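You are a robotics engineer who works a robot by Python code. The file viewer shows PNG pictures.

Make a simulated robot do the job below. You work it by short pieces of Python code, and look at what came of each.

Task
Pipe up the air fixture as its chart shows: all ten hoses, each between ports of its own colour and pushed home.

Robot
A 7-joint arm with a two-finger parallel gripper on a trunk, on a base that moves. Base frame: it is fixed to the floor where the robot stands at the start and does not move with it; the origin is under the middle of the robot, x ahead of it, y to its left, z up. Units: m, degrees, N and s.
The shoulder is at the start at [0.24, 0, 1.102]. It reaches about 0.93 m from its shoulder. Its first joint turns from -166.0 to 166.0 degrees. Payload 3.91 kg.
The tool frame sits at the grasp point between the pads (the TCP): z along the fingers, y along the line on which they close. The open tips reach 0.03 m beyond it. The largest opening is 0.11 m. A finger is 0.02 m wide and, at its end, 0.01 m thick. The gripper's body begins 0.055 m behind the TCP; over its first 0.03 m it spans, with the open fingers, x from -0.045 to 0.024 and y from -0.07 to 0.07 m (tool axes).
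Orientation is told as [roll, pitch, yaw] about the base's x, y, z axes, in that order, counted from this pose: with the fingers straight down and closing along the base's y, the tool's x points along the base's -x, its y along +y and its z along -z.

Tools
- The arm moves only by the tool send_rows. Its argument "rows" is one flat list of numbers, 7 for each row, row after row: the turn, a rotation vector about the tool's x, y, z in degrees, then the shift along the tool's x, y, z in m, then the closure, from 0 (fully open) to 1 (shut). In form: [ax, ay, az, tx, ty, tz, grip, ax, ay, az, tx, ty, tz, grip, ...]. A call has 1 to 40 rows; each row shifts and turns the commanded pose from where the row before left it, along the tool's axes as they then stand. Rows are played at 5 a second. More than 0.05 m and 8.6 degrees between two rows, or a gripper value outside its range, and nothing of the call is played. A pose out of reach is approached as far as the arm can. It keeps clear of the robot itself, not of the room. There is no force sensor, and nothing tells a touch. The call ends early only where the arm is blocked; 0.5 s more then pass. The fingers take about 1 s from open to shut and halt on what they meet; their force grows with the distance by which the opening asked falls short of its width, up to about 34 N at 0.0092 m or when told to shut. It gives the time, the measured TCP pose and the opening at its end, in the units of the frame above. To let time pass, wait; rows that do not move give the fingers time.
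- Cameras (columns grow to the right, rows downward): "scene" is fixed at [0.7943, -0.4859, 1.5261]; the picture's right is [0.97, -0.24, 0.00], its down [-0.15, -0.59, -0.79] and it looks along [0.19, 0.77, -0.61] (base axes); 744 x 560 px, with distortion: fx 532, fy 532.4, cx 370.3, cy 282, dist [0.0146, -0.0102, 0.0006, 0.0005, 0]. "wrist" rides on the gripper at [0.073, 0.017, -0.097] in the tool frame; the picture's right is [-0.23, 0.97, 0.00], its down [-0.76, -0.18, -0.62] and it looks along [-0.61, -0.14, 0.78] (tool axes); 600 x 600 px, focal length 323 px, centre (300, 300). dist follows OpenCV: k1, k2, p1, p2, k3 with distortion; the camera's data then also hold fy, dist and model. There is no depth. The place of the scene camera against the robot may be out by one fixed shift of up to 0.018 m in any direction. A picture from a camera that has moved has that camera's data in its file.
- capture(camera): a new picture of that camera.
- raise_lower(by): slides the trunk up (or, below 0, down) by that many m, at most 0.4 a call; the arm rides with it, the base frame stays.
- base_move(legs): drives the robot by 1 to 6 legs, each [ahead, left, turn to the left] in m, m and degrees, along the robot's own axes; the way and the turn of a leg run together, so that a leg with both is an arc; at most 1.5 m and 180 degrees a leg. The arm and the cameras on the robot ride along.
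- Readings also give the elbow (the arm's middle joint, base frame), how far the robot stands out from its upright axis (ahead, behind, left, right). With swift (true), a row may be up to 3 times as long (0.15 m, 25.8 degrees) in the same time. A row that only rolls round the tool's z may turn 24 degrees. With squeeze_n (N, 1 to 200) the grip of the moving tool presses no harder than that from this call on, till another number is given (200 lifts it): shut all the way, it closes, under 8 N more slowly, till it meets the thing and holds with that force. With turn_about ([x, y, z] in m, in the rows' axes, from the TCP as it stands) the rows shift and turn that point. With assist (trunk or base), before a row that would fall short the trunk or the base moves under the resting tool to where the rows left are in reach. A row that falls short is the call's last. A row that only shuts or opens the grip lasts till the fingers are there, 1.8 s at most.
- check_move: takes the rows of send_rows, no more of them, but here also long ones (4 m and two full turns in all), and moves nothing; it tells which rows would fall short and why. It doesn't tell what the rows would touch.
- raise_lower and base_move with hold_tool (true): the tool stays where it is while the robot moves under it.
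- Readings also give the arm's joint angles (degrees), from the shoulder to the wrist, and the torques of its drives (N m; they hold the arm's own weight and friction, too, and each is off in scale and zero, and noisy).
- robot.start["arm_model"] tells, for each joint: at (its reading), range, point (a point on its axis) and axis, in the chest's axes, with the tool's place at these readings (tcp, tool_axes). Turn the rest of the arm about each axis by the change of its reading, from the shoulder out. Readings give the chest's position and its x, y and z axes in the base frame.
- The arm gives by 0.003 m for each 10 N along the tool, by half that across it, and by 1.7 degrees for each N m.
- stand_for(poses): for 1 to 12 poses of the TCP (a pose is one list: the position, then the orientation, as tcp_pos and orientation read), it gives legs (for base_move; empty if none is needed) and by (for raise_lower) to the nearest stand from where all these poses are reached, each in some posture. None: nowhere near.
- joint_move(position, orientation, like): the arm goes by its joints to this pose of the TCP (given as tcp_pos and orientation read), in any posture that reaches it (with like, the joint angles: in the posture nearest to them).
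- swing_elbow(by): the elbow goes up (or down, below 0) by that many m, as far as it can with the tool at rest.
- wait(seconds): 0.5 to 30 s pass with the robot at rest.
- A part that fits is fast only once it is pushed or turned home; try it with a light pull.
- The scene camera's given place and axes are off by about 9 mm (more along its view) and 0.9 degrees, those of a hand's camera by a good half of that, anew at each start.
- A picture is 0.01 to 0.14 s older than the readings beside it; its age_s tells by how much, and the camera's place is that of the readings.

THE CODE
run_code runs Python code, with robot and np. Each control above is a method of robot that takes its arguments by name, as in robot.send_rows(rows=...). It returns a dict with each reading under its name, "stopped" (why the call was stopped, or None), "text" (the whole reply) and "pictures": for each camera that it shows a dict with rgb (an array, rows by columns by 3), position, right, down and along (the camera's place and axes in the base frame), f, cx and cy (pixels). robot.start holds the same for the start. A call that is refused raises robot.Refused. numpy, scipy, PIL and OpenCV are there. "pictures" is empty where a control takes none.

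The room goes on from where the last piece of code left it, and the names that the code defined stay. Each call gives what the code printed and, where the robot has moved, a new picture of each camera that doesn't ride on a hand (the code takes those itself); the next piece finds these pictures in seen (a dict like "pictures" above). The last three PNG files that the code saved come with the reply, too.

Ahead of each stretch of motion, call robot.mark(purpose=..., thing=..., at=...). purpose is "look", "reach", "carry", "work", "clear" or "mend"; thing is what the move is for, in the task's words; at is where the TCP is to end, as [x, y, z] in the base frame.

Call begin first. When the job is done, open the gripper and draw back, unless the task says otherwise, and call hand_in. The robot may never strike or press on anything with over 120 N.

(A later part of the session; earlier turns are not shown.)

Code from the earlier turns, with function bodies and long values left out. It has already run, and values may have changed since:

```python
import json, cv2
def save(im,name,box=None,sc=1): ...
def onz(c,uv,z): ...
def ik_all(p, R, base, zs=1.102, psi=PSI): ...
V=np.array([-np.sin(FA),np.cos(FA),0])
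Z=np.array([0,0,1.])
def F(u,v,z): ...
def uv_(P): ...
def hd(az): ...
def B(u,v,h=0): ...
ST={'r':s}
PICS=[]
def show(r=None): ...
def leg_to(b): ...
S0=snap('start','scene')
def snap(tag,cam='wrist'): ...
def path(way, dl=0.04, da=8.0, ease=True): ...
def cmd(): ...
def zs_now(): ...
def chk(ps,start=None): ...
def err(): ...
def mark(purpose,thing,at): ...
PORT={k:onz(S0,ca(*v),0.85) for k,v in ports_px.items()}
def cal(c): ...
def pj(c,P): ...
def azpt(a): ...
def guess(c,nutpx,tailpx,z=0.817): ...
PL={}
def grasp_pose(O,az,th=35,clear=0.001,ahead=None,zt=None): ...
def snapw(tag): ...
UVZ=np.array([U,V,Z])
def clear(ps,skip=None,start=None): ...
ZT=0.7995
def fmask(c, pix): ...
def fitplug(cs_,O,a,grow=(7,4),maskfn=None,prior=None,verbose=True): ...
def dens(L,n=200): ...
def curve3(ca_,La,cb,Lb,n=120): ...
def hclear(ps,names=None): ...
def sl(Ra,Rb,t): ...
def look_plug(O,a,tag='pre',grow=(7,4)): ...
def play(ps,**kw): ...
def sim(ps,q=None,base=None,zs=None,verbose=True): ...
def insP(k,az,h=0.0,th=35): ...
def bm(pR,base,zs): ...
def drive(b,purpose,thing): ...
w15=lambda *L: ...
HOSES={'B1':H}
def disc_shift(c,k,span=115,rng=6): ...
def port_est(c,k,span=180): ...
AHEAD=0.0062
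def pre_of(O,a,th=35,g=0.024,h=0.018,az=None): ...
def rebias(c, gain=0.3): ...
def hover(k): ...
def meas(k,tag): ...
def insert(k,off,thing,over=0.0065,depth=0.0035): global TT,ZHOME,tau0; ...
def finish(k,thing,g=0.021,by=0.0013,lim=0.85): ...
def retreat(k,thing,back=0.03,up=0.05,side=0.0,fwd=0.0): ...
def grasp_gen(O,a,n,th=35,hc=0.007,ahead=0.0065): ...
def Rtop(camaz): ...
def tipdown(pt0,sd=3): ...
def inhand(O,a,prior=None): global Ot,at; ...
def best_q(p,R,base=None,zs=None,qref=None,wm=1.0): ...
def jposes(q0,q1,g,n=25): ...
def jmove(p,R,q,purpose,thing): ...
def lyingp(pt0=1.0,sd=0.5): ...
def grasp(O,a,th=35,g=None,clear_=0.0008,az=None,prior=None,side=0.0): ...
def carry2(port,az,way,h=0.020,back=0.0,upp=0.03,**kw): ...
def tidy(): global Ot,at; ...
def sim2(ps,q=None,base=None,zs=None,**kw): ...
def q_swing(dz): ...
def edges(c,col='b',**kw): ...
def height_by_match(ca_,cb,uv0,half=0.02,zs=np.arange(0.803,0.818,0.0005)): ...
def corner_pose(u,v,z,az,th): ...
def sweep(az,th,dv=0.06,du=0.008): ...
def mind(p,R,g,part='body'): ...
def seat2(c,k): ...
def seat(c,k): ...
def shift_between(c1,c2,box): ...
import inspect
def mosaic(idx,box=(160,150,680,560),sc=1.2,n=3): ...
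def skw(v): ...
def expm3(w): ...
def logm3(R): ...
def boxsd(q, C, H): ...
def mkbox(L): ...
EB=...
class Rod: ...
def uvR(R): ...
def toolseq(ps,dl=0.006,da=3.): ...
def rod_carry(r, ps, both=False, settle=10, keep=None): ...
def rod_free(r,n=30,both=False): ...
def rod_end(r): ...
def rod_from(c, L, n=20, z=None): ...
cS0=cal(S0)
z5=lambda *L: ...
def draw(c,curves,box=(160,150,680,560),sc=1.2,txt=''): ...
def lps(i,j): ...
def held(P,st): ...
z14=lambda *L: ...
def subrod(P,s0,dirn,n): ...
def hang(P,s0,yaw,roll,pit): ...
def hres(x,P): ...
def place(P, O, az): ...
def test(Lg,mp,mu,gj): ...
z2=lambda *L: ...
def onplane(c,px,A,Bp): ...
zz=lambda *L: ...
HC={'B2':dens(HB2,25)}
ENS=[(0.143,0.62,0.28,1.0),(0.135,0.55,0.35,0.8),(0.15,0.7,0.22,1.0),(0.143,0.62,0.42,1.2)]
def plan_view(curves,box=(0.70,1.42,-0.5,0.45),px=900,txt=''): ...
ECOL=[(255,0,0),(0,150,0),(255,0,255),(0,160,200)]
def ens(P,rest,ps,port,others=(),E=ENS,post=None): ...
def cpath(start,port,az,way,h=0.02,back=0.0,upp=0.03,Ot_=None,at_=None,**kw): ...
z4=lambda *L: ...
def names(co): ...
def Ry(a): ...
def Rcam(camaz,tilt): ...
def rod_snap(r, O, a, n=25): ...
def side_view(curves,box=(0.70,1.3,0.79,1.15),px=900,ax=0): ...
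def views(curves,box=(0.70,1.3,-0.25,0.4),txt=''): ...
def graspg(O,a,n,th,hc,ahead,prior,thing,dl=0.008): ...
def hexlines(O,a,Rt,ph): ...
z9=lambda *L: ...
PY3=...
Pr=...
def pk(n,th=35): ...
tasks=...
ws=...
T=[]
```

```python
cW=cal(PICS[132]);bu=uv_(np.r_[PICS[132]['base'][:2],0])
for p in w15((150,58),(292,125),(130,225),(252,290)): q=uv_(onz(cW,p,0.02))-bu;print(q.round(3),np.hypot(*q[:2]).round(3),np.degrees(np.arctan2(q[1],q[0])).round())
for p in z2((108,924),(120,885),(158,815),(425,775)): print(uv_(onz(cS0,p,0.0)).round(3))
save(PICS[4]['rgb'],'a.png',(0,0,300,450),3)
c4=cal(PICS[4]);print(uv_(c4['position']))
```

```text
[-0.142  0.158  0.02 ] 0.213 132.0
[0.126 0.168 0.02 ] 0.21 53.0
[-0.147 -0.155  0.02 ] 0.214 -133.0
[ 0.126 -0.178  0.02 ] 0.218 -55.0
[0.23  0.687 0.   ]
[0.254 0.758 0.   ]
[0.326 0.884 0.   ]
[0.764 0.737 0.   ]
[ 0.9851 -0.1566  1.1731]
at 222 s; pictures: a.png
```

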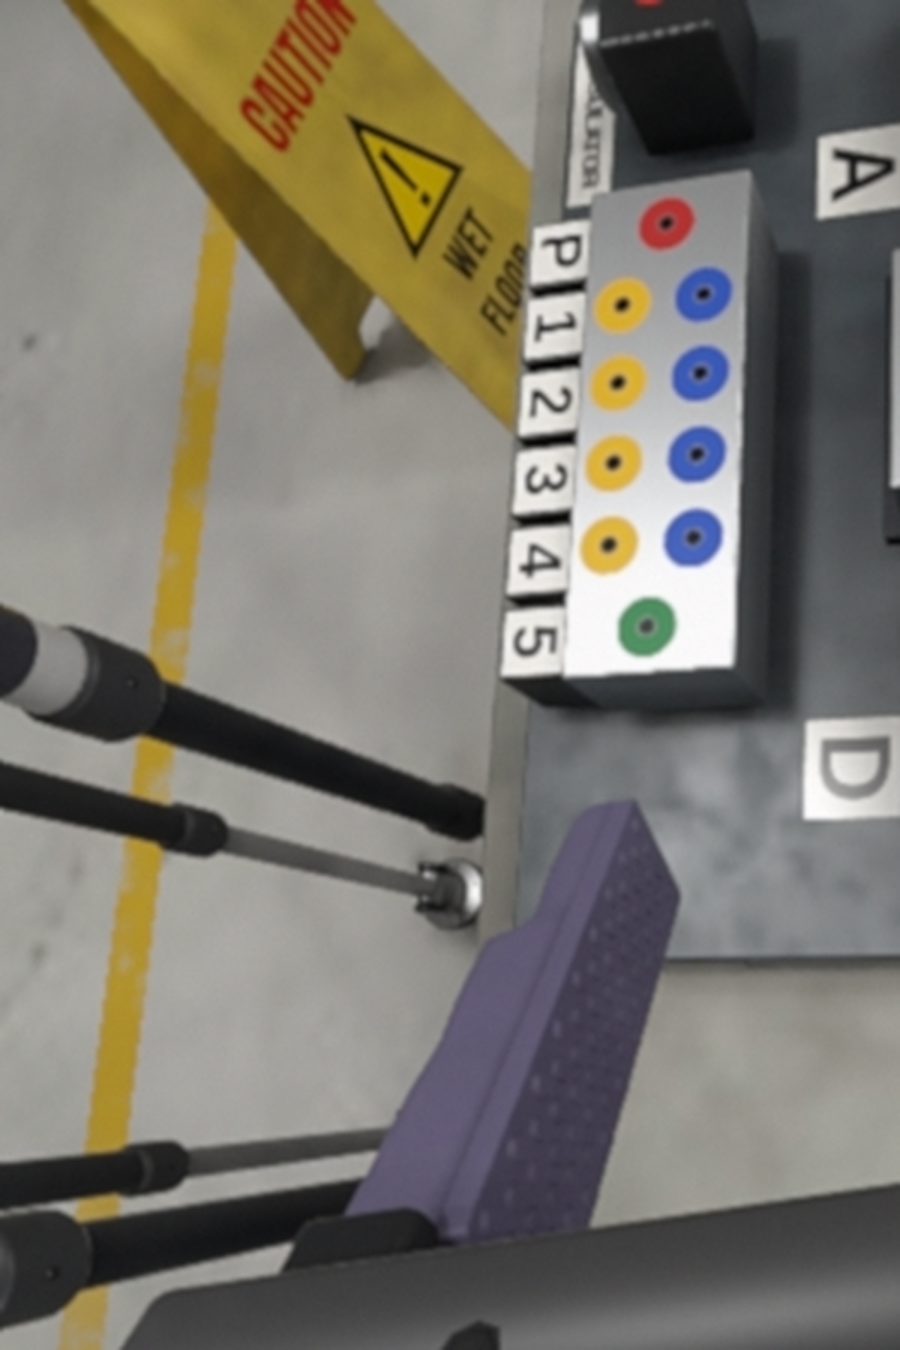

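```python
tasks['Y3a']=pk('Y3a',42);tasks['Y3a50']=pk('Y3a',50)
print(' '*21,' '.join('%6s'%k for k in tasks))
for u,v,h in[(0.24,0.275,22),(0.25,0.28,22),(0.26,0.28,25),(0.25,0.28,28)]:
    print('%.2f %.2f %5.2f %3d  '%(1.103,u,v,h),' '.join('%6d'%bm(t,B(u,v,h),1.103) for t in tasks.values()))
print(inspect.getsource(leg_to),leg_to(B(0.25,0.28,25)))
```

```text
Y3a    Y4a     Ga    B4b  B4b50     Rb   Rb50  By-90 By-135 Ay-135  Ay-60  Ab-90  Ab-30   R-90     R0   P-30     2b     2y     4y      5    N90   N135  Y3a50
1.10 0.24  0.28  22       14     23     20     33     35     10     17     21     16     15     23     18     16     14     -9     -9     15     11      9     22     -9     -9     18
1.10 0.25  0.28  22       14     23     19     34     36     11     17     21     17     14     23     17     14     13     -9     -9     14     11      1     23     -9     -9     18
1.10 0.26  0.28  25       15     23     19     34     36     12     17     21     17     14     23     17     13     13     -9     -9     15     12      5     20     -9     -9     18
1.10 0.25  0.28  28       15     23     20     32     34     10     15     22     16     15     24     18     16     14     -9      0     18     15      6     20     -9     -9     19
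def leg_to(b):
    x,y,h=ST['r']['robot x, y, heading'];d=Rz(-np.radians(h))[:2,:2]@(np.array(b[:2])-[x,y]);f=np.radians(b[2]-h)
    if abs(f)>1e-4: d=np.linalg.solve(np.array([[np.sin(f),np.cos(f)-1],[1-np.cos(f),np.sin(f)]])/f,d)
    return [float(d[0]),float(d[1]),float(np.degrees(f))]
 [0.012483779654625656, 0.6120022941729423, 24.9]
at 222 s; pictures: none, as the robot has not moved
```

```python
p0,R0c,g0=cmd();Ra=Rcam(165,42)
w3=(F(0.745,0.135,1.03),Rcam(170,15),0.022)
psA=path([cmd(),(p0-0.018*R0c[:,2]+0.003*Z,sl(R0c,Ra,.45),g0),(p0-0.04*R0c[:,2]+0.018*Z,Ra,g0),w3],dl=0.03);q1,_,_=sim(psA);clear(psA,skip='1y');hclear(psA,['B1','Y2']);assert chk(psA).startswith('every')
mark('clear','yellow hose at valve 1',w3[0]);play(psA);show();Wa=snapw('off');Sa=snap('off','scene');save(Wa['rgb'],'a.png',None,1.5)
Wb=drive(B(0.245,0.28,24),'reach','hoses on the left of the bench');Sb=snap('moved','scene');save(Wb['rgb'],'b.png',None,1.5);save(Sb['rgb'],'c.png',(170,150,560,430),4)
```

```text
n 7 q [-23. 112. -87. 107. -78.  98. -40.] margin 10 (j6 row 1) maxstep 6 arm clear 177 ('fore', '1y', 0) elbow [ 0.9  -0.15  1.24]
clear {'fing': (14, 'box2', 0), 'body': (57, 'box3', 0), 'cam': (102, 'box2', 0), 'wrist': (128, 'box3', 0)} of 7
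hose clear {'B1': (68, 'fing', 0, [0.85, 0.06, 0.89]), 'Y2': (52, 'fing', 0, [0.81, 0.06, 0.89])}
t 224.8 uvz [0.7443 0.1336 1.0295] ori [0.3, -15.0, 6.2] gap 0.0221 q [-24.1, 112.1, -87.6, 106.9, -77.9, 97.3, -39.6] elbow [ 0.904  -0.1509  1.2424] base [0.4435, -0.1988, 16.4] chest z 1.1029 stopped None
t 229.8 uvz [0.4044 0.843  1.0291] ori [0.3, -15.1, 30.2] gap 0.0221 q [-24.1, 112.1, -87.6, 107.0, -77.9, 97.3, -39.6] elbow [0.6643 0.6442 1.2422] base [0.158, 0.3341, 40.1] chest z 1.1038 stopped None
base uv [0.2454 0.2763 0.    ]
at 230 s; pictures: scene, a.png, b.png, c.png
```

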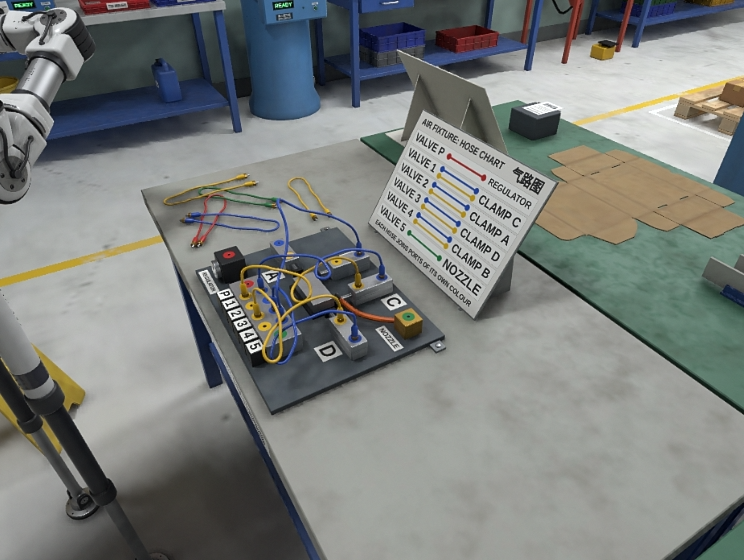

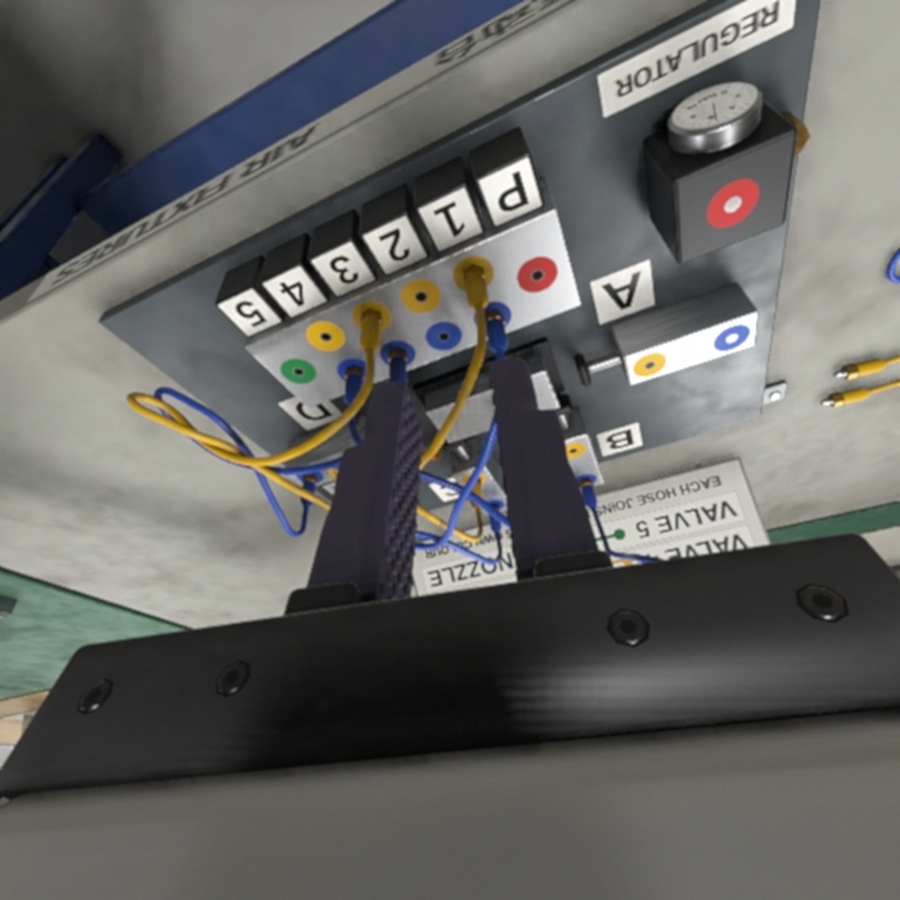

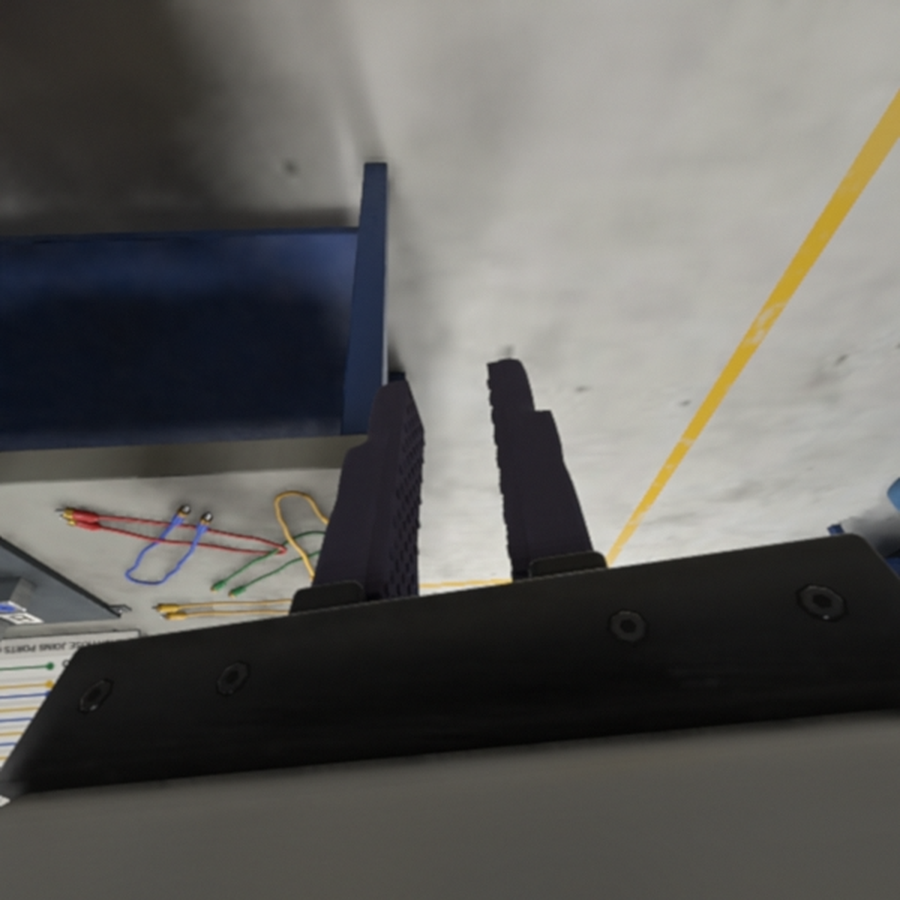

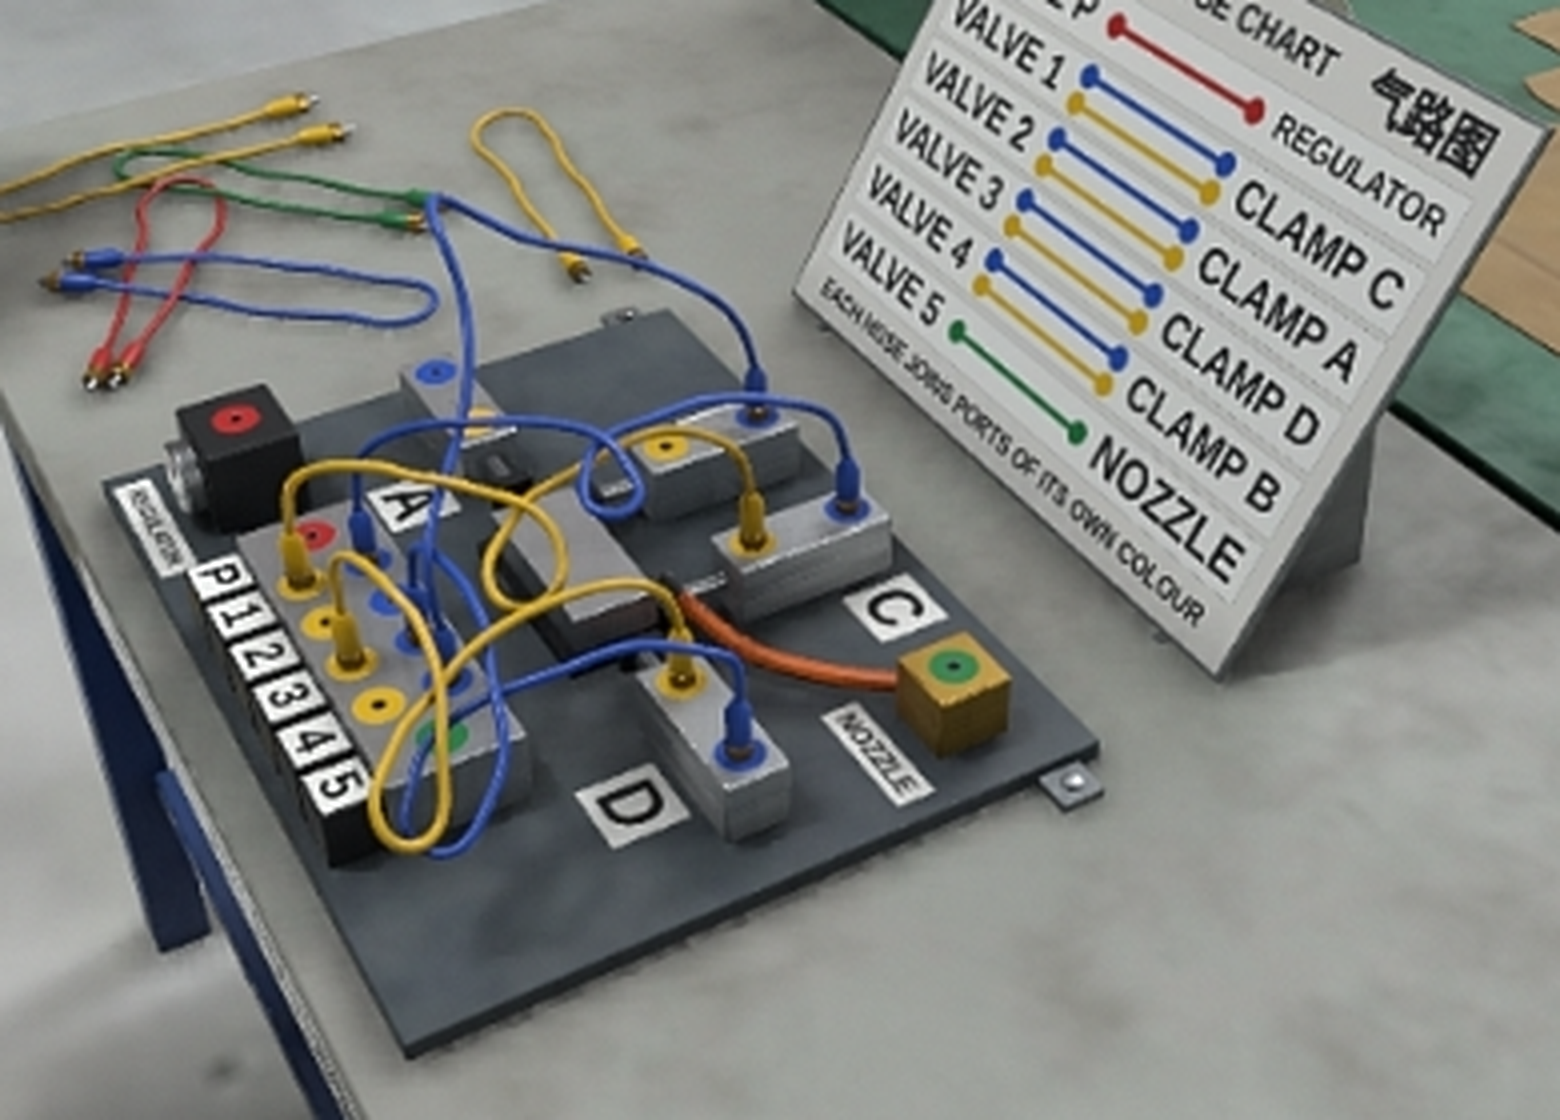

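```python
def otat(th):
    O=F(1,0,ZT+0.0066);p,R=grasp_pose(O,0,th,0.0008,ahead=AHEAD);return R.T@(O-p),R.T@hd(0)
def study(nm,P,rest,th,port,az,dyaw,via,qref=None,E=ENS,others=(),ts=None,back=0.02,upp=0.012,box=(0.72,1.3,0.0,0.75),az0=None):
    O,a=PL[nm];az0=azpt(a)[0] if az0 is None else az0;st=grasp_pose(O,az0,th,0.0008,ahead=AHEAD);qg=best_q(*st,qref=qref);u0,v0,_=uv_(st[0]);o_,a_=otat(th);n=len(via);ts=ts or [(i+1)/(n+1) for i in range(n)]
    way=[((u0,v0,0.868),Rcam(az0+0.04*dyaw,th-86))]+[(v,Rcam(az0+t*dyaw,th-90+90*min(1,t*1.15))) for v,t in zip(via,ts)]
    ps=cpath(st,port,az,way,Ot_=o_,at_=a_,back=back,upp=upp);print(nm,port,az,dyaw,'q0',qg.round(),end=' ');sim(ps,qg)
    rs=ens(P,rest,[(st[0],st[1],0)]+ps,port,others,E);return plan_view([(r.nodes(),c_) for r,c_ in zip(rs,ECOL)],box=box,px=700,txt='%s %d %d'%(nm,az,dyaw)),rs,ps
def tile(T,n=3):
    T=list(T)
    while len(T)%n:T.append(T[0]*0)
    return np.vstack([np.hstack(T[i:i+n]) for i in range(0,len(T),n)])
Q,EL=ik_all(*pk('Y3a',42),ST['r']['robot x, y, heading'],zs_now());m=(Q[:,2]<0)&(Q[:,5]>0)&(Q[:,1]>0)&(EL[:,2]>0.97);print(Q[m][::3].round())
for az in(-135,-90,-50): print(az,best_q(*insP('By',az,th=42)).round())
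T=[]
for nm,P in(('Y3a',PY3),('Y3b',PY3[::-1].copy())):
    for az,dy in((-135,141),(-90,186),(-90,-174),(-50,-134)):
        try: T.append(study(nm,P,None,42,'By',az,dy,[(1.08,0.40,0.92),(1.04,0.28,0.93)],E=ENS[:3])[0])
        except Exception as e: print(nm,az,'ERR',e)
save(tile(T,4),'a.png')
```

```text
[[  18.   97. -146.   46.  -76.   94.  138.]
 [  22.   93. -131.   46.  -89.  100.  139.]
 [  26.   89. -117.   46. -103.  106.  138.]
 [  28.   83. -104.   46. -118.  111.  136.]]
-135 [  51.  102. -134.   51.  -73.  102.  -33.]
-90 [  71.  102. -113.   89. -109.   95.  -48.]
-50 [  90.   93. -103.  110. -134.   83.  -79.]
Y3a By -135 141 q0 [  22.   93. -131.   45.  -89.  100.  138.] n 24 q [  56.   99. -119.   51.  -86.  110.  -32.] margin 1 (j6 row 20) maxstep 10 arm clear 118 ('fore', 'chart', 22) elbow [0.79 0.21 1.14]
    (array([1.084, 0.348, 0.805]), 37, -26) top 0.97
    (array([1.112, 0.371, 0.805]), 38, -19) top 0.95
    (array([1.06 , 0.333, 0.807]), 40, -40) top 1.0
Y3a By -90 186 q0 [  22.   93. -131.   45.  -89.  100.  138.] n 28 q [  68.  110. -120.   89. -101.   89.  -47.] margin 12 (j6 row 20) maxstep 11 arm clear 142 ('fore', 'box0', 0) elbow [0.73 0.15 1.21]
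    (array([1.039, 0.343, 0.805]), 46, -26) top 0.97
    (array([1.065, 0.351, 0.805]), 42, -20) top 0.95
    (array([1.019, 0.333, 0.807]), 53, -39) top 1.0
Y3a By -90 -174 q0 [  22.   93. -131.   45.  -89.  100.  138.] SHORT 0.424 n 27 q [  64.  116. -129.   89.   86.  -82.  133.] margin 0 (j3 row 8) maxstep 87 arm clear 58 ('fore', '3y', 20) elbow [0.74 0.18 1.24]
    (array([1.082, 0.333, 0.807]), 37, -39) top 1.0
    (array([1.083, 0.346, 0.806]), 114, -33) top 0.95
    (array([1.082, 0.333, 0.807]), 37, -40) top 1.0
Y3a By -50 -134 q0 [  22.   93. -131.   45.  -89.  100.  138.] SHORT 0.361 n 23 q [ 104.  124. -147.  104.  -14.  -12.  172.] margin 0 (j2 row 10) maxstep 16 arm clear 101 ('fore', 'box2', 21) elbow [0.54 0.07 1.28]
    (array([1.082, 0.333, 0.807]), 37, -38) top 0.98
    (array([1.094, 0.333, 0.807]), 102, -36) top 0.96
    (array([1.078, 0.333, 0.807]), 38, -39) top 0.99
Y3b By -135 141 q0 [  13.   83. -121.   16. -103.  100.  121.] n 23 q [  56.   98. -116.   51.  -89.  111.  -32.] margin 0 (j6 row 18) maxstep 16 arm clear 118 ('fore', 'chart', 21) elbow [0.79 0.21 1.14]
    (array([1.02 , 0.333, 0.807]), 129, -39) top 0.98
    (array([1.038, 0.342, 0.807]), 51, -45) top 0.99
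    (array([1.005, 0.333, 0.807]), 133, -40) top 0.99
Y3b By -90 186 q0 [  13.   83. -121.   16. -103.  100.  121.] n 28 q [  70.  106. -115.   89. -105.   93.  -48.] margin 8 (j6 row 20) maxstep 17 arm clear 142 ('fore', 'box0', 0) elbow [0.73 0.14 1.19]
    (array([1.012, 0.333, 0.808]), 112, -56) top 1.03
    (array([1.032, 0.342, 0.805]), 40, -28) top 0.94
    (array([1.001, 0.333, 0.807]), 132, -46) top 1.02
Y3b By -90 -174 q0 [  13.   83. -121.   16. -103.  100.  121.] SHORT 0.423 n 27 q [  63.  116. -130.   89.   87.  -81.  134.] margin -6 (j4 row 0) maxstep 79 arm clear 61 ('fore', '3y', 20) elbow [0.74 0.18 1.24]
    (array([1.062, 0.345, 0.805]), 118, -27) top 0.96
    (array([1.056, 0.369, 0.805]), 115, -19) top 0.94
    (array([1.07 , 0.333, 0.807]), 114, -40) top 1.0
Y3b By -50 -134 q0 [  13.   83. -121.   16. -103.  100.  121.] SHORT 0.462 n 23 q [  38.   85.  -85.    2. -125.   56.  172.] margin -16 (j4 row 3) maxstep 11 arm clear 88 ('fore', 'chart', 22) elbow [0.82 0.32 1.07]
    (array([1.055, 0.355, 0.805]), 118, -26) top 0.96
    (array([1.053, 0.367, 0.805]), 117, -19) top 0.94
    (array([1.051, 0.333, 0.807]), 121, -41) top 1.0
at 230 s; pictures: none, as the robot has not moved
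```

```python
pre=pre_of(*PL['Y3a'],th=42,h=0.06);qe=best_q(pre[0],pre[1],qref=[22,93,-131,45,-89,100,138]);q0=np.array(ST['r']['joint angles']);print(qe.round())
J_=jposes(q0,qe,0.022);clear(J_);print(np.array([uv_(p[0]) for p in J_]).round(3)[1::2]);sim(J_)
save(tile(T[:2],2),'a.png')
```

```text
[  23.  101. -134.   50.  -83.  102.  138.]
clear {'fing': (50, 'box0', 19), 'body': (87, 'box0', 19), 'cam': (188, 'box0', 15), 'wrist': (133, 'box0', 23)} of 24
[[0.464 0.864 1.012]
 [0.53  0.876 0.994]
 [0.6   0.878 0.976]
 [0.671 0.869 0.958]
 [0.742 0.848 0.941]
 [0.811 0.816 0.926]
 [0.876 0.774 0.912]
 [0.936 0.721 0.901]
 [0.988 0.66  0.892]
 [1.032 0.592 0.887]
 [1.066 0.518 0.885]
 [1.091 0.44  0.887]]
n 24 q [  22.  102. -138.   50.  -80.  100.  137.] margin 9 (j3 row 23) maxstep 7 arm clear 178 ('fore', 'box0', 23) elbow [0.82 0.41 1.15]
at 230 s; pictures: a.png
```

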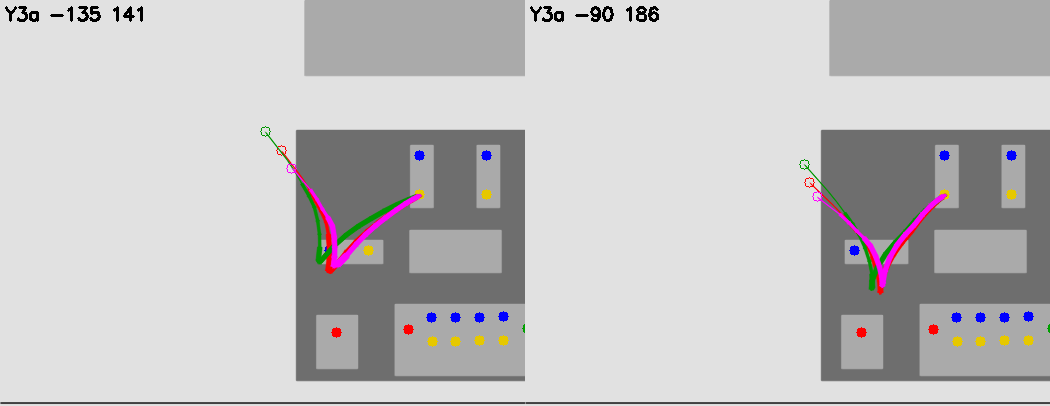

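```python
pre=pre_of(*PL['Y3a'],th=42,h=0.065,g=0.022);jmove(pre[0],pre[1],qe,'reach','yellow hose for clamp B')
c=snapw('pre');save(c['rgb'],'a.png',None,2);print(rebias(c));print(pj(cal(c),PL['Y3a'][0]),pj(cal(c),PL['Y3b'][0]))
```

```text
t 234.0 uvz [1.0899 0.4393 0.8913] ori [0.2, 48.0, 100.5] gap 0.0221 q [23.8, 101.4, -132.6, 51.6, -84.4, 102.5, 138.2] elbow [0.8246 0.3988 1.1526] base [0.1582, 0.3338, 40.1] chest z 1.104 stopped None
(array([-0.8377, -0.7983, -0.8735]), array([-0.2031, -0.    ,  0.0028]))
[-0.8332 -0.9399  0.1193]
[314.8096 273.7741] [258.548  281.6522]
at 234 s; pictures: scene, a.png
```

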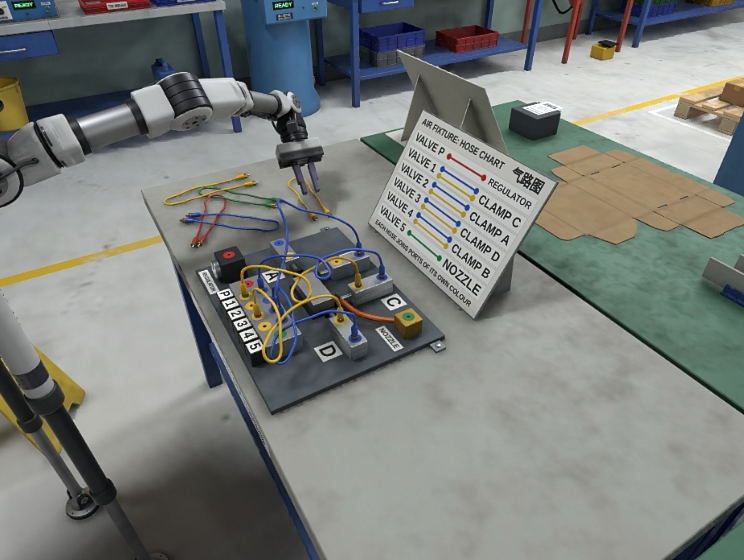

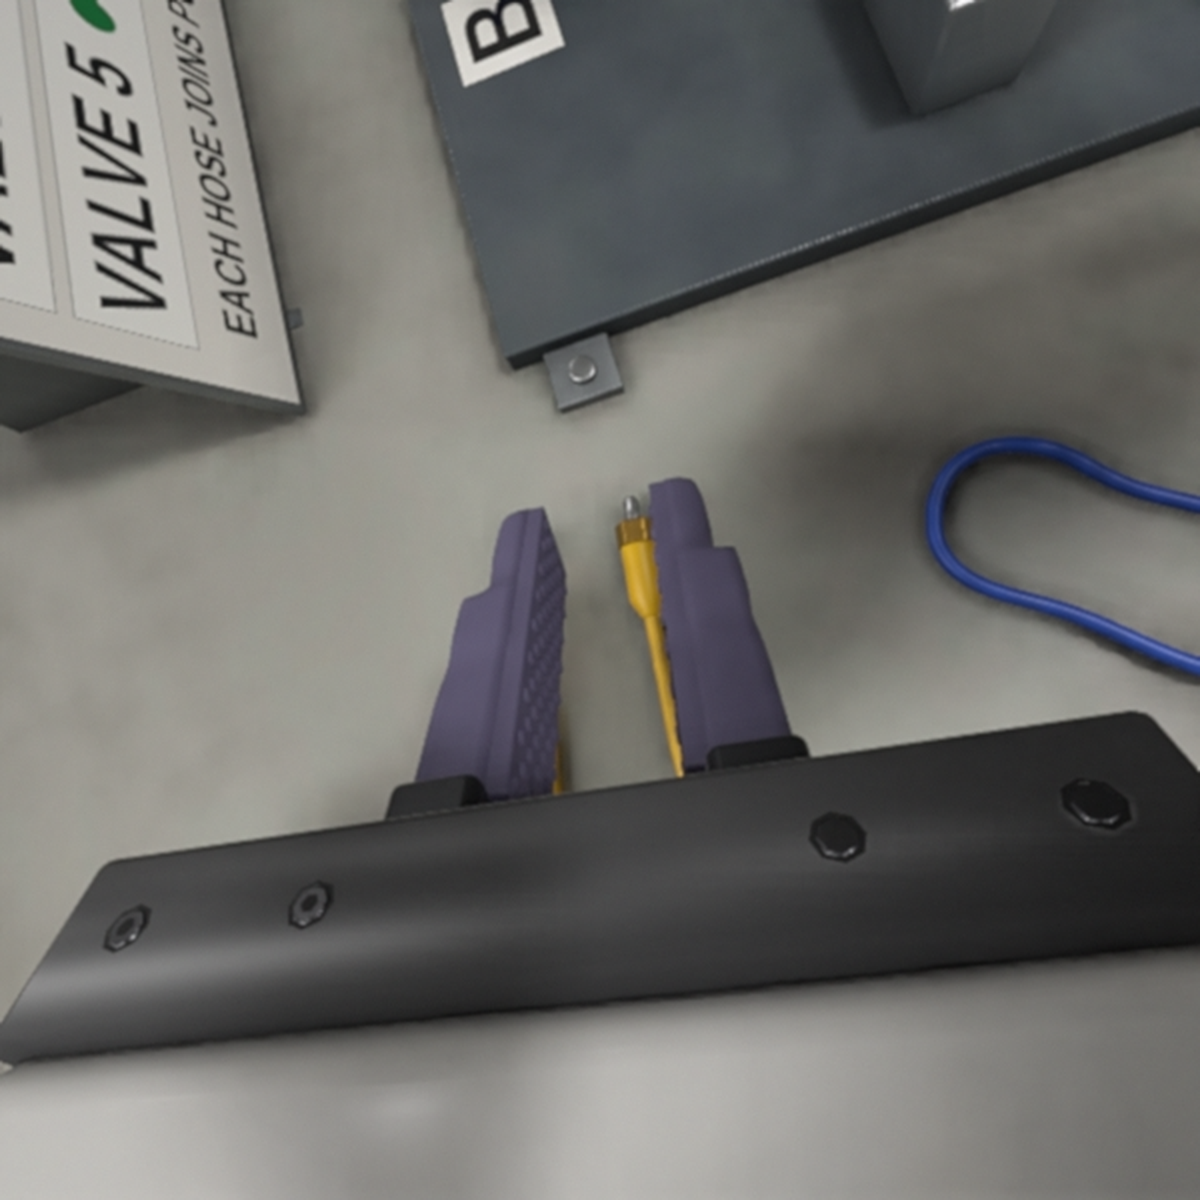

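```python
cw=cal(c);O,a=guess(cw,(316.5,266),(324,306),z=0.807);O,a=fitplug([cw],O,a,prior=lyingp(1),maskfn=fmask)
pre=pre_of(O,a,th=42,h=0.018,g=0.023);ps=path([cmd(),pre],dl=0.02);sim(ps);clear(ps);assert chk(ps).startswith('every')
mark('reach','yellow hose for clamp B',pre[0]);play(ps);c,O,a=look_plug(O,a);print(rebias(c));O,a=fitplug([cal(c)],O,a,prior=lyingp(1),maskfn=fmask)
```

```text
O [1.084  0.3979 0.8061] az,pitch [-95.9   0.9] sd [0.1 0.1 0.1] [0.4 0.5] shift []
n 4 q [  23.   97. -134.   50.  -86.   99.  139.] margin 12 (j6 row 0) maxstep 1 arm clear 136 ('fore', 'box0', 3) elbow [0.83 0.4  1.12]
clear {'fing': (17, 'box0', 3), 'body': (51, 'box0', 3), 'cam': (159, 'box0', 3), 'wrist': (91, 'box0', 3)} of 4
O [1.0842 0.3977 0.8061] az,pitch [-94.9  -5.8] sd [0.1 0.2 0.1] [0.3 1.9] shift []
[-0.8157 -0.7756  0.5697]
O [1.0842 0.3971 0.8061] az,pitch [-95.5   0.6] sd [0.1 0.1 0.1] [0.2 0.5] shift []
at 235 s; pictures: scene, a.png
```

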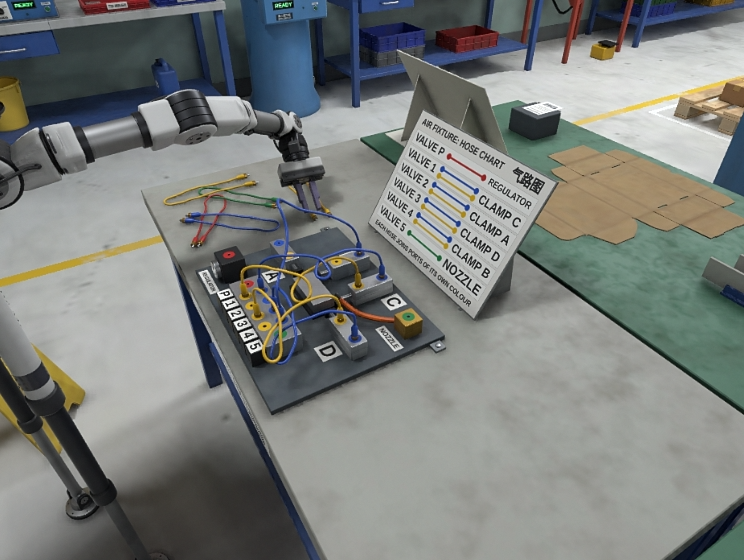

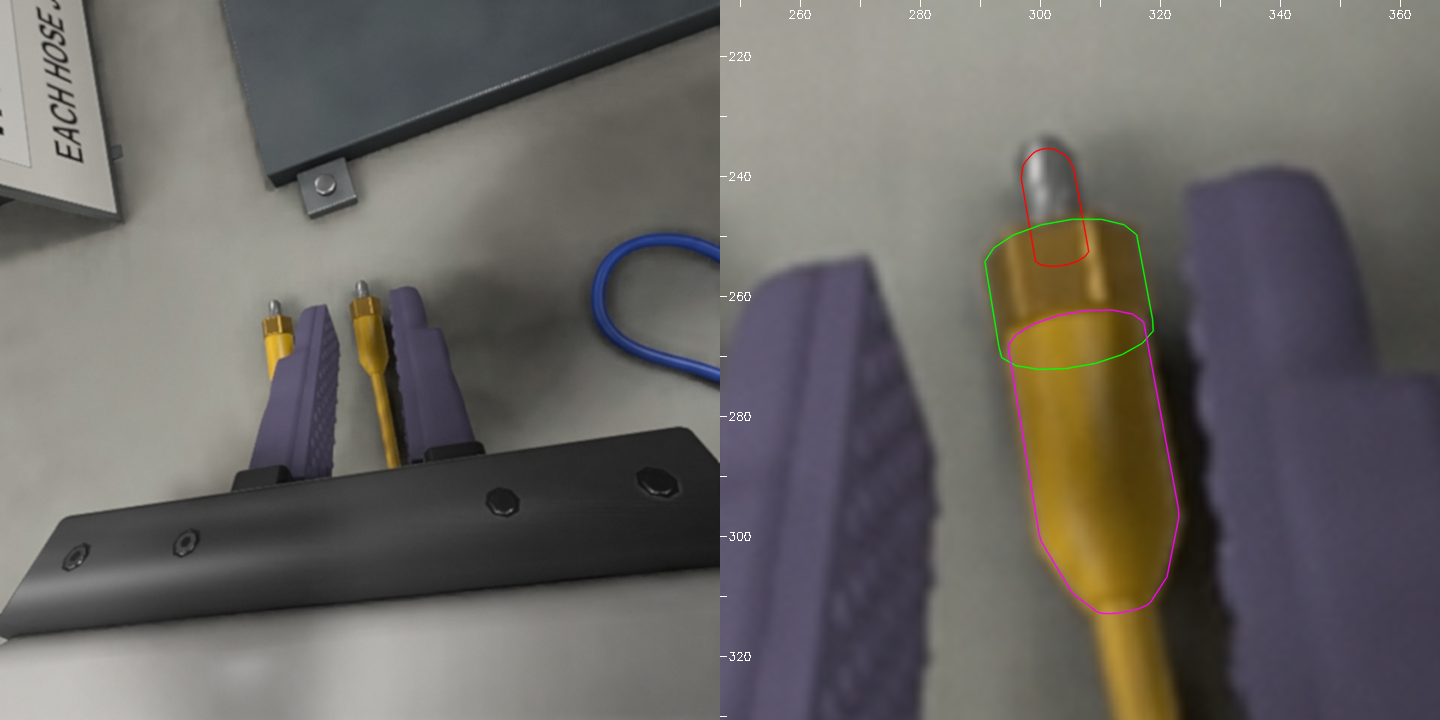

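```python
print('plate corner',uv_(onz(cal(c),(272/1.2,177/1.2),0.8115)))
mark('reach','yellow hose for clamp B',grasp_pose(O,azpt(a)[0],42,0.0008,ahead=AHEAD)[0]);grasp(O,a,th=42,prior=lyingp(1));tidy()
cb_=cal(Sb);i1=[j for j,p in enumerate(PICS) if p['tag']=='off' and p['cam']=='wrist'][-2];ca_=cal(PICS[i1])
leg=curve3(ca_,w15((613,452),(622,480),(632,505),(660,525),(685,545),(705,553)),cb_,z4((755,370),(742,325),(705,290),(640,263),(570,250),(510,237),(440,202)));leg=np.array([uv_(p) for p in leg]);print(leg[::4].round(3))
for p in z4((433,198),(520,240),(640,263),(742,325)):
    for zz_ in(0.92,0.96,1.0,1.04): print(uv_(onz(cb_,p,zz_)).round(3),(pj(ca_,onz(cb_,p,zz_))*1.5).round(),end=' ')
    print()
```

```text
plate corner [1.1092 0.3274 0.8115]
t 237.1 uvz [1.0871 0.43   0.828 ] ori [0.0, 48.1, 100.9] gap 0.0124 q [24.1, 95.2, -132.5, 50.0, -88.2, 99.3, 140.0] elbow [0.8285 0.3983 1.1105] base [0.1583, 0.3338, 40.1] chest z 1.1008 stopped None
(array([-0.4314, -1.5031,  0.8265]), array([ 0.0952,  0.1   , -0.0856]))
O [1.0845 0.3975 0.806 ] az,pitch [-95.7   1. ] sd [0.1 0.1 0.1] [0.2 0.5] shift []
in hand [ 6.3 -0.2 39.5] [0.6811 0.0041 0.7322] theta 42.9
[[1.077 0.15  0.882]
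 [1.073 0.151 0.902]
 [1.064 0.153 0.921]
 [1.05  0.156 0.936]
 [1.034 0.162 0.947]
 [1.016 0.169 0.956]
 [0.997 0.173 0.964]
 [0.978 0.176 0.972]
 [0.959 0.18  0.98 ]
 [0.942 0.189 0.989]]
[0.974 0.342 0.92 ] [983. 364.] [0.951 0.273 0.96 ] [867. 460.] [0.927 0.204 1.   ] [742. 564.] [0.904 0.135 1.04 ] [607. 677.] 
[0.998 0.274 0.92 ] [817. 419.] [0.973 0.21  0.96 ] [723. 499.] [0.948 0.145 1.   ] [621. 587.] [0.924 0.081 1.04 ] [509. 682.] 
[1.044 0.219 0.92 ] [715. 463.] [1.016 0.158 0.96 ] [639. 529.] [0.989 0.097 1.   ] [556. 602.] [0.961 0.037 1.04 ] [463. 682.] 
[1.062 0.137 0.92 ] [605. 495.] [1.034 0.081 0.96 ] [540. 553.] [1.005 0.026 1.   ] [468. 617.] [ 0.976 -0.029  1.04 ] [388. 688.]
at 237 s; pictures: scene, b.png
```

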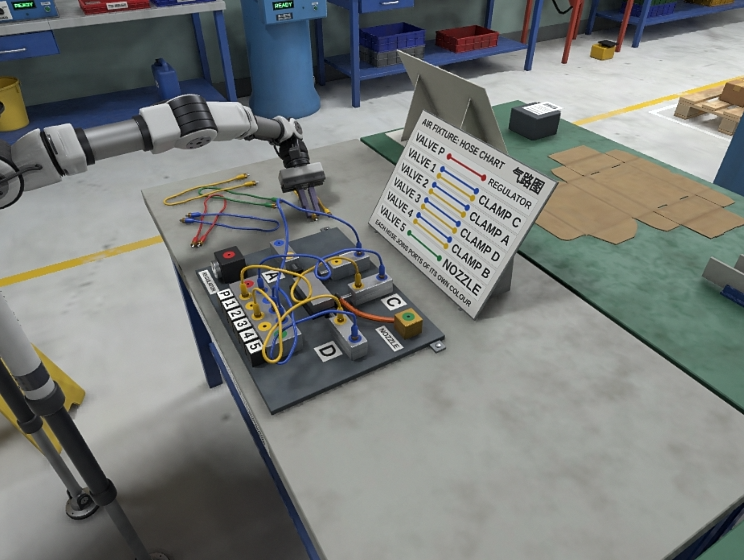

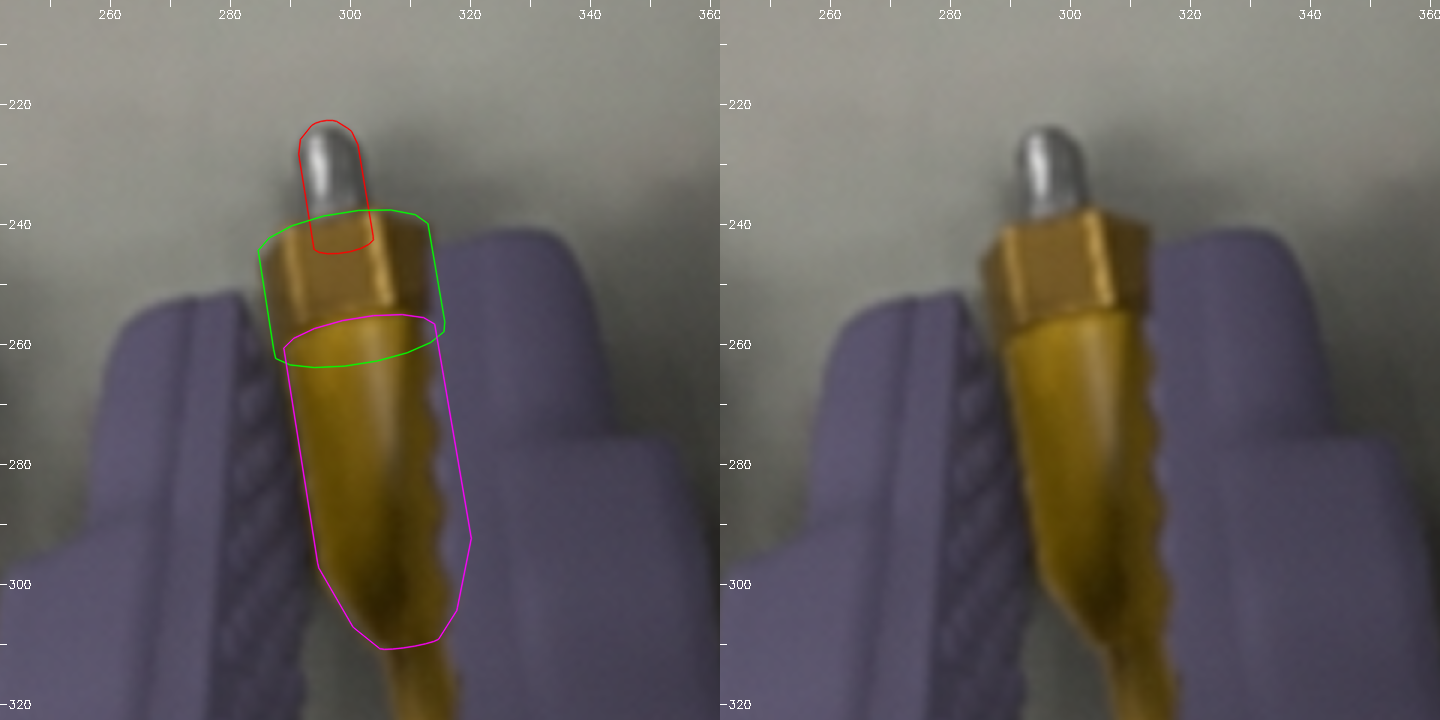

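```python
HC['B2']=dens(np.vstack([leg[::4],[[0.925,0.19,1.003],[0.915,0.165,0.995],[0.90,0.12,0.968],[0.875,0.07,0.945],[0.852,0.04,0.915],[0.847,0.031,0.884]]]),28)
Pm=onz(cb_,z4((527,610))[0],0.93)
A1=[uv_(onplane(cb_,p,PORT['1y'],Pm+0.02*V)) for p in z4((293,540),(290,490),(330,466),(400,470),(480,488),(545,515),(563,570))];A2=[uv_(onplane(cb_,p,PORT['Cy'],Pm+0.03*V)) for p in z4((490,565),(520,505),(580,468),(660,432),(725,440),(750,470),(752,500))]
HC['Y1']=dens(np.array(A1+[uv_(Pm)]+A2),25);print(HC['Y1'].round(3)[::3])
HOSES.clear();HOSES.update({k:v@UVZ for k,v in HC.items()});PY3=PY3+(uv_(O)-PY3[0])*[1,1,0]
u0,v0,_=uv_(cmd()[0]);az0=-95.5
for az in(-120,-128):
    dy=az+180-az0
    way=[((u0,v0,0.868),Rcam(az0+0.04*dy,-44)),((1.08,0.40,0.92),Rcam(az0+dy*.36,-10)),((1.055,0.29,0.925),Rcam(az0+dy*.72,24))]
    ps=carry2('By',az,way,back=0.025,upp=0.008);sim(ps);clear(ps);hclear(ps,['B2','B3','Y1']);print(chk(ps));rs=ens(PY3,None,[cmd()]+ps,'By',[])
```

```text
[[ 0.812  0.134  0.879]
 [ 0.823  0.107  0.935]
 [ 0.845  0.05   0.963]
 [ 0.869 -0.012  0.979]
 [ 0.877 -0.039  0.942]
 [ 0.875  0.004  0.953]
 [ 0.937  0.025  0.956]
 [ 0.995  0.045  0.932]
 [ 1.023  0.055  0.875]]
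n 25 q [  59.  103. -121.   65.  -89.  104.  -37.] margin 4 (j6 row 20) maxstep 10 arm clear 137 ('fore', 'chart', 20) elbow [0.77 0.19 1.16]
clear {'fing': (18, 'box0', 0), 'body': (54, 'box0', 0), 'cam': (76, 'chart', 19), 'wrist': (97, 'box0', 0)} of 25
hose clear {'B2': (11, 'fing', 24, [1.06, 0.15, 0.92]), 'B3': (94, 'fing', 24, [1.08, 0.05, 0.89]), 'Y1': (84, 'fing', 24, [1.02, 0.05, 0.88])}
every row is in reach
    (array([1.084, 0.345, 0.805]), 37, -25) top 0.97
    (array([1.108, 0.364, 0.805]), 37, -18) top 0.95
    (array([1.06 , 0.333, 0.807]), 40, -40) top 1.0
    (array([1.097, 0.354, 0.805]), 37, -25) top 0.97
n 24 q [  57.  101. -120.   58.  -87.  107.  -34.] margin 2 (j6 row 19) maxstep 10 arm clear 123 ('fore', 'chart', 21) elbow [0.78 0.2  1.15]
clear {'fing': (18, 'Bb', 23), 'body': (55, 'box0', 0), 'cam': (69, 'chart', 19), 'wrist': (97, 'box0', 0)} of 24
hose clear {'B2': (6, 'fing', 23, [1.06, 0.15, 0.93]), 'B3': (93, 'fing', 23, [1.07, 0.05, 0.9]), 'Y1': (83, 'fing', 23, [1.02, 0.05, 0.88])}
every row is in reach
    (array([1.091, 0.347, 0.805]), 36, -26) top 0.97
    (array([1.114, 0.368, 0.805]), 37, -19) top 0.95
    (array([1.068, 0.333, 0.807]), 39, -40) top 1.0
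    (array([1.108, 0.363, 0.805]), 38, -25) top 0.97
at 237 s; pictures: scene
```

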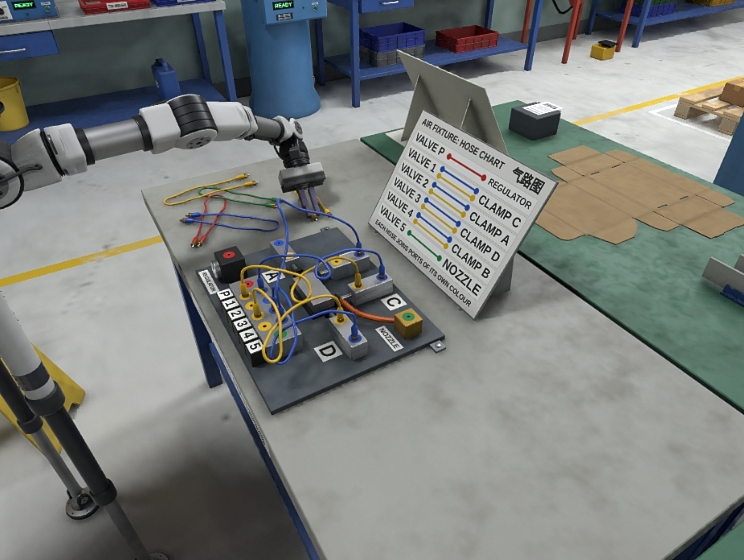

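```python
az=-112;dy=az+180-az0
way=[((u0,v0,0.868),Rcam(az0+0.04*dy,-44)),((1.08,0.40,0.915),Rcam(az0+dy*.36,-10)),((1.05,0.29,0.92),Rcam(az0+dy*.72,24))]
ps=carry2('By',az,way,back=0.025,upp=0.008);sim(ps);clear(ps);t_=chk(ps);rs=ens(PY3,None,[cmd()]+ps,'By',[],E=ENS[:2]);assert t_.startswith('every')
mark('carry','yellow hose to clamp B',ps[-1][0]);play(ps);show();print(err());c,o=hover('By');save(PICS[-1]['rgb'],'b.png',(170,150,460,360),5)
```

```text
n 26 q [  61.  105. -121.   72.  -92.  100.  -39.] margin 7 (j6 row 20) maxstep 10 arm clear 142 ('fore', 'box0', 0) elbow [0.76 0.18 1.18]
clear {'fing': (18, 'box0', 0), 'body': (54, 'box0', 0), 'cam': (83, 'chart', 19), 'wrist': (96, 'box0', 0)} of 26
    (array([1.071, 0.341, 0.805]), 37, -26) top 0.97
    (array([1.099, 0.361, 0.805]), 37, -18) top 0.95
t 243.1 uvz [1.0298 0.1719 0.8996] ori [0.1, -43.0, -95.7] gap 0.0124 q [61.0, 105.4, -121.8, 72.8, -91.6, 99.4, -38.7] elbow [0.7656 0.1846 1.1833] base [0.1582, 0.3338, 40.1] chest z 1.1049 stopped None
(array([-0.2212,  0.6102, -1.7856]), array([-0.2258, -0.0712,  0.1171]))
port By shift px [-0.3  1.3] contrast 63 est-map [-0.3 -0.1  0.5]
tip-port [0.5 0.1 9.3] tilt [ 0.1 -0.1]
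at 243 s; pictures: scene, a.png, b.png
```

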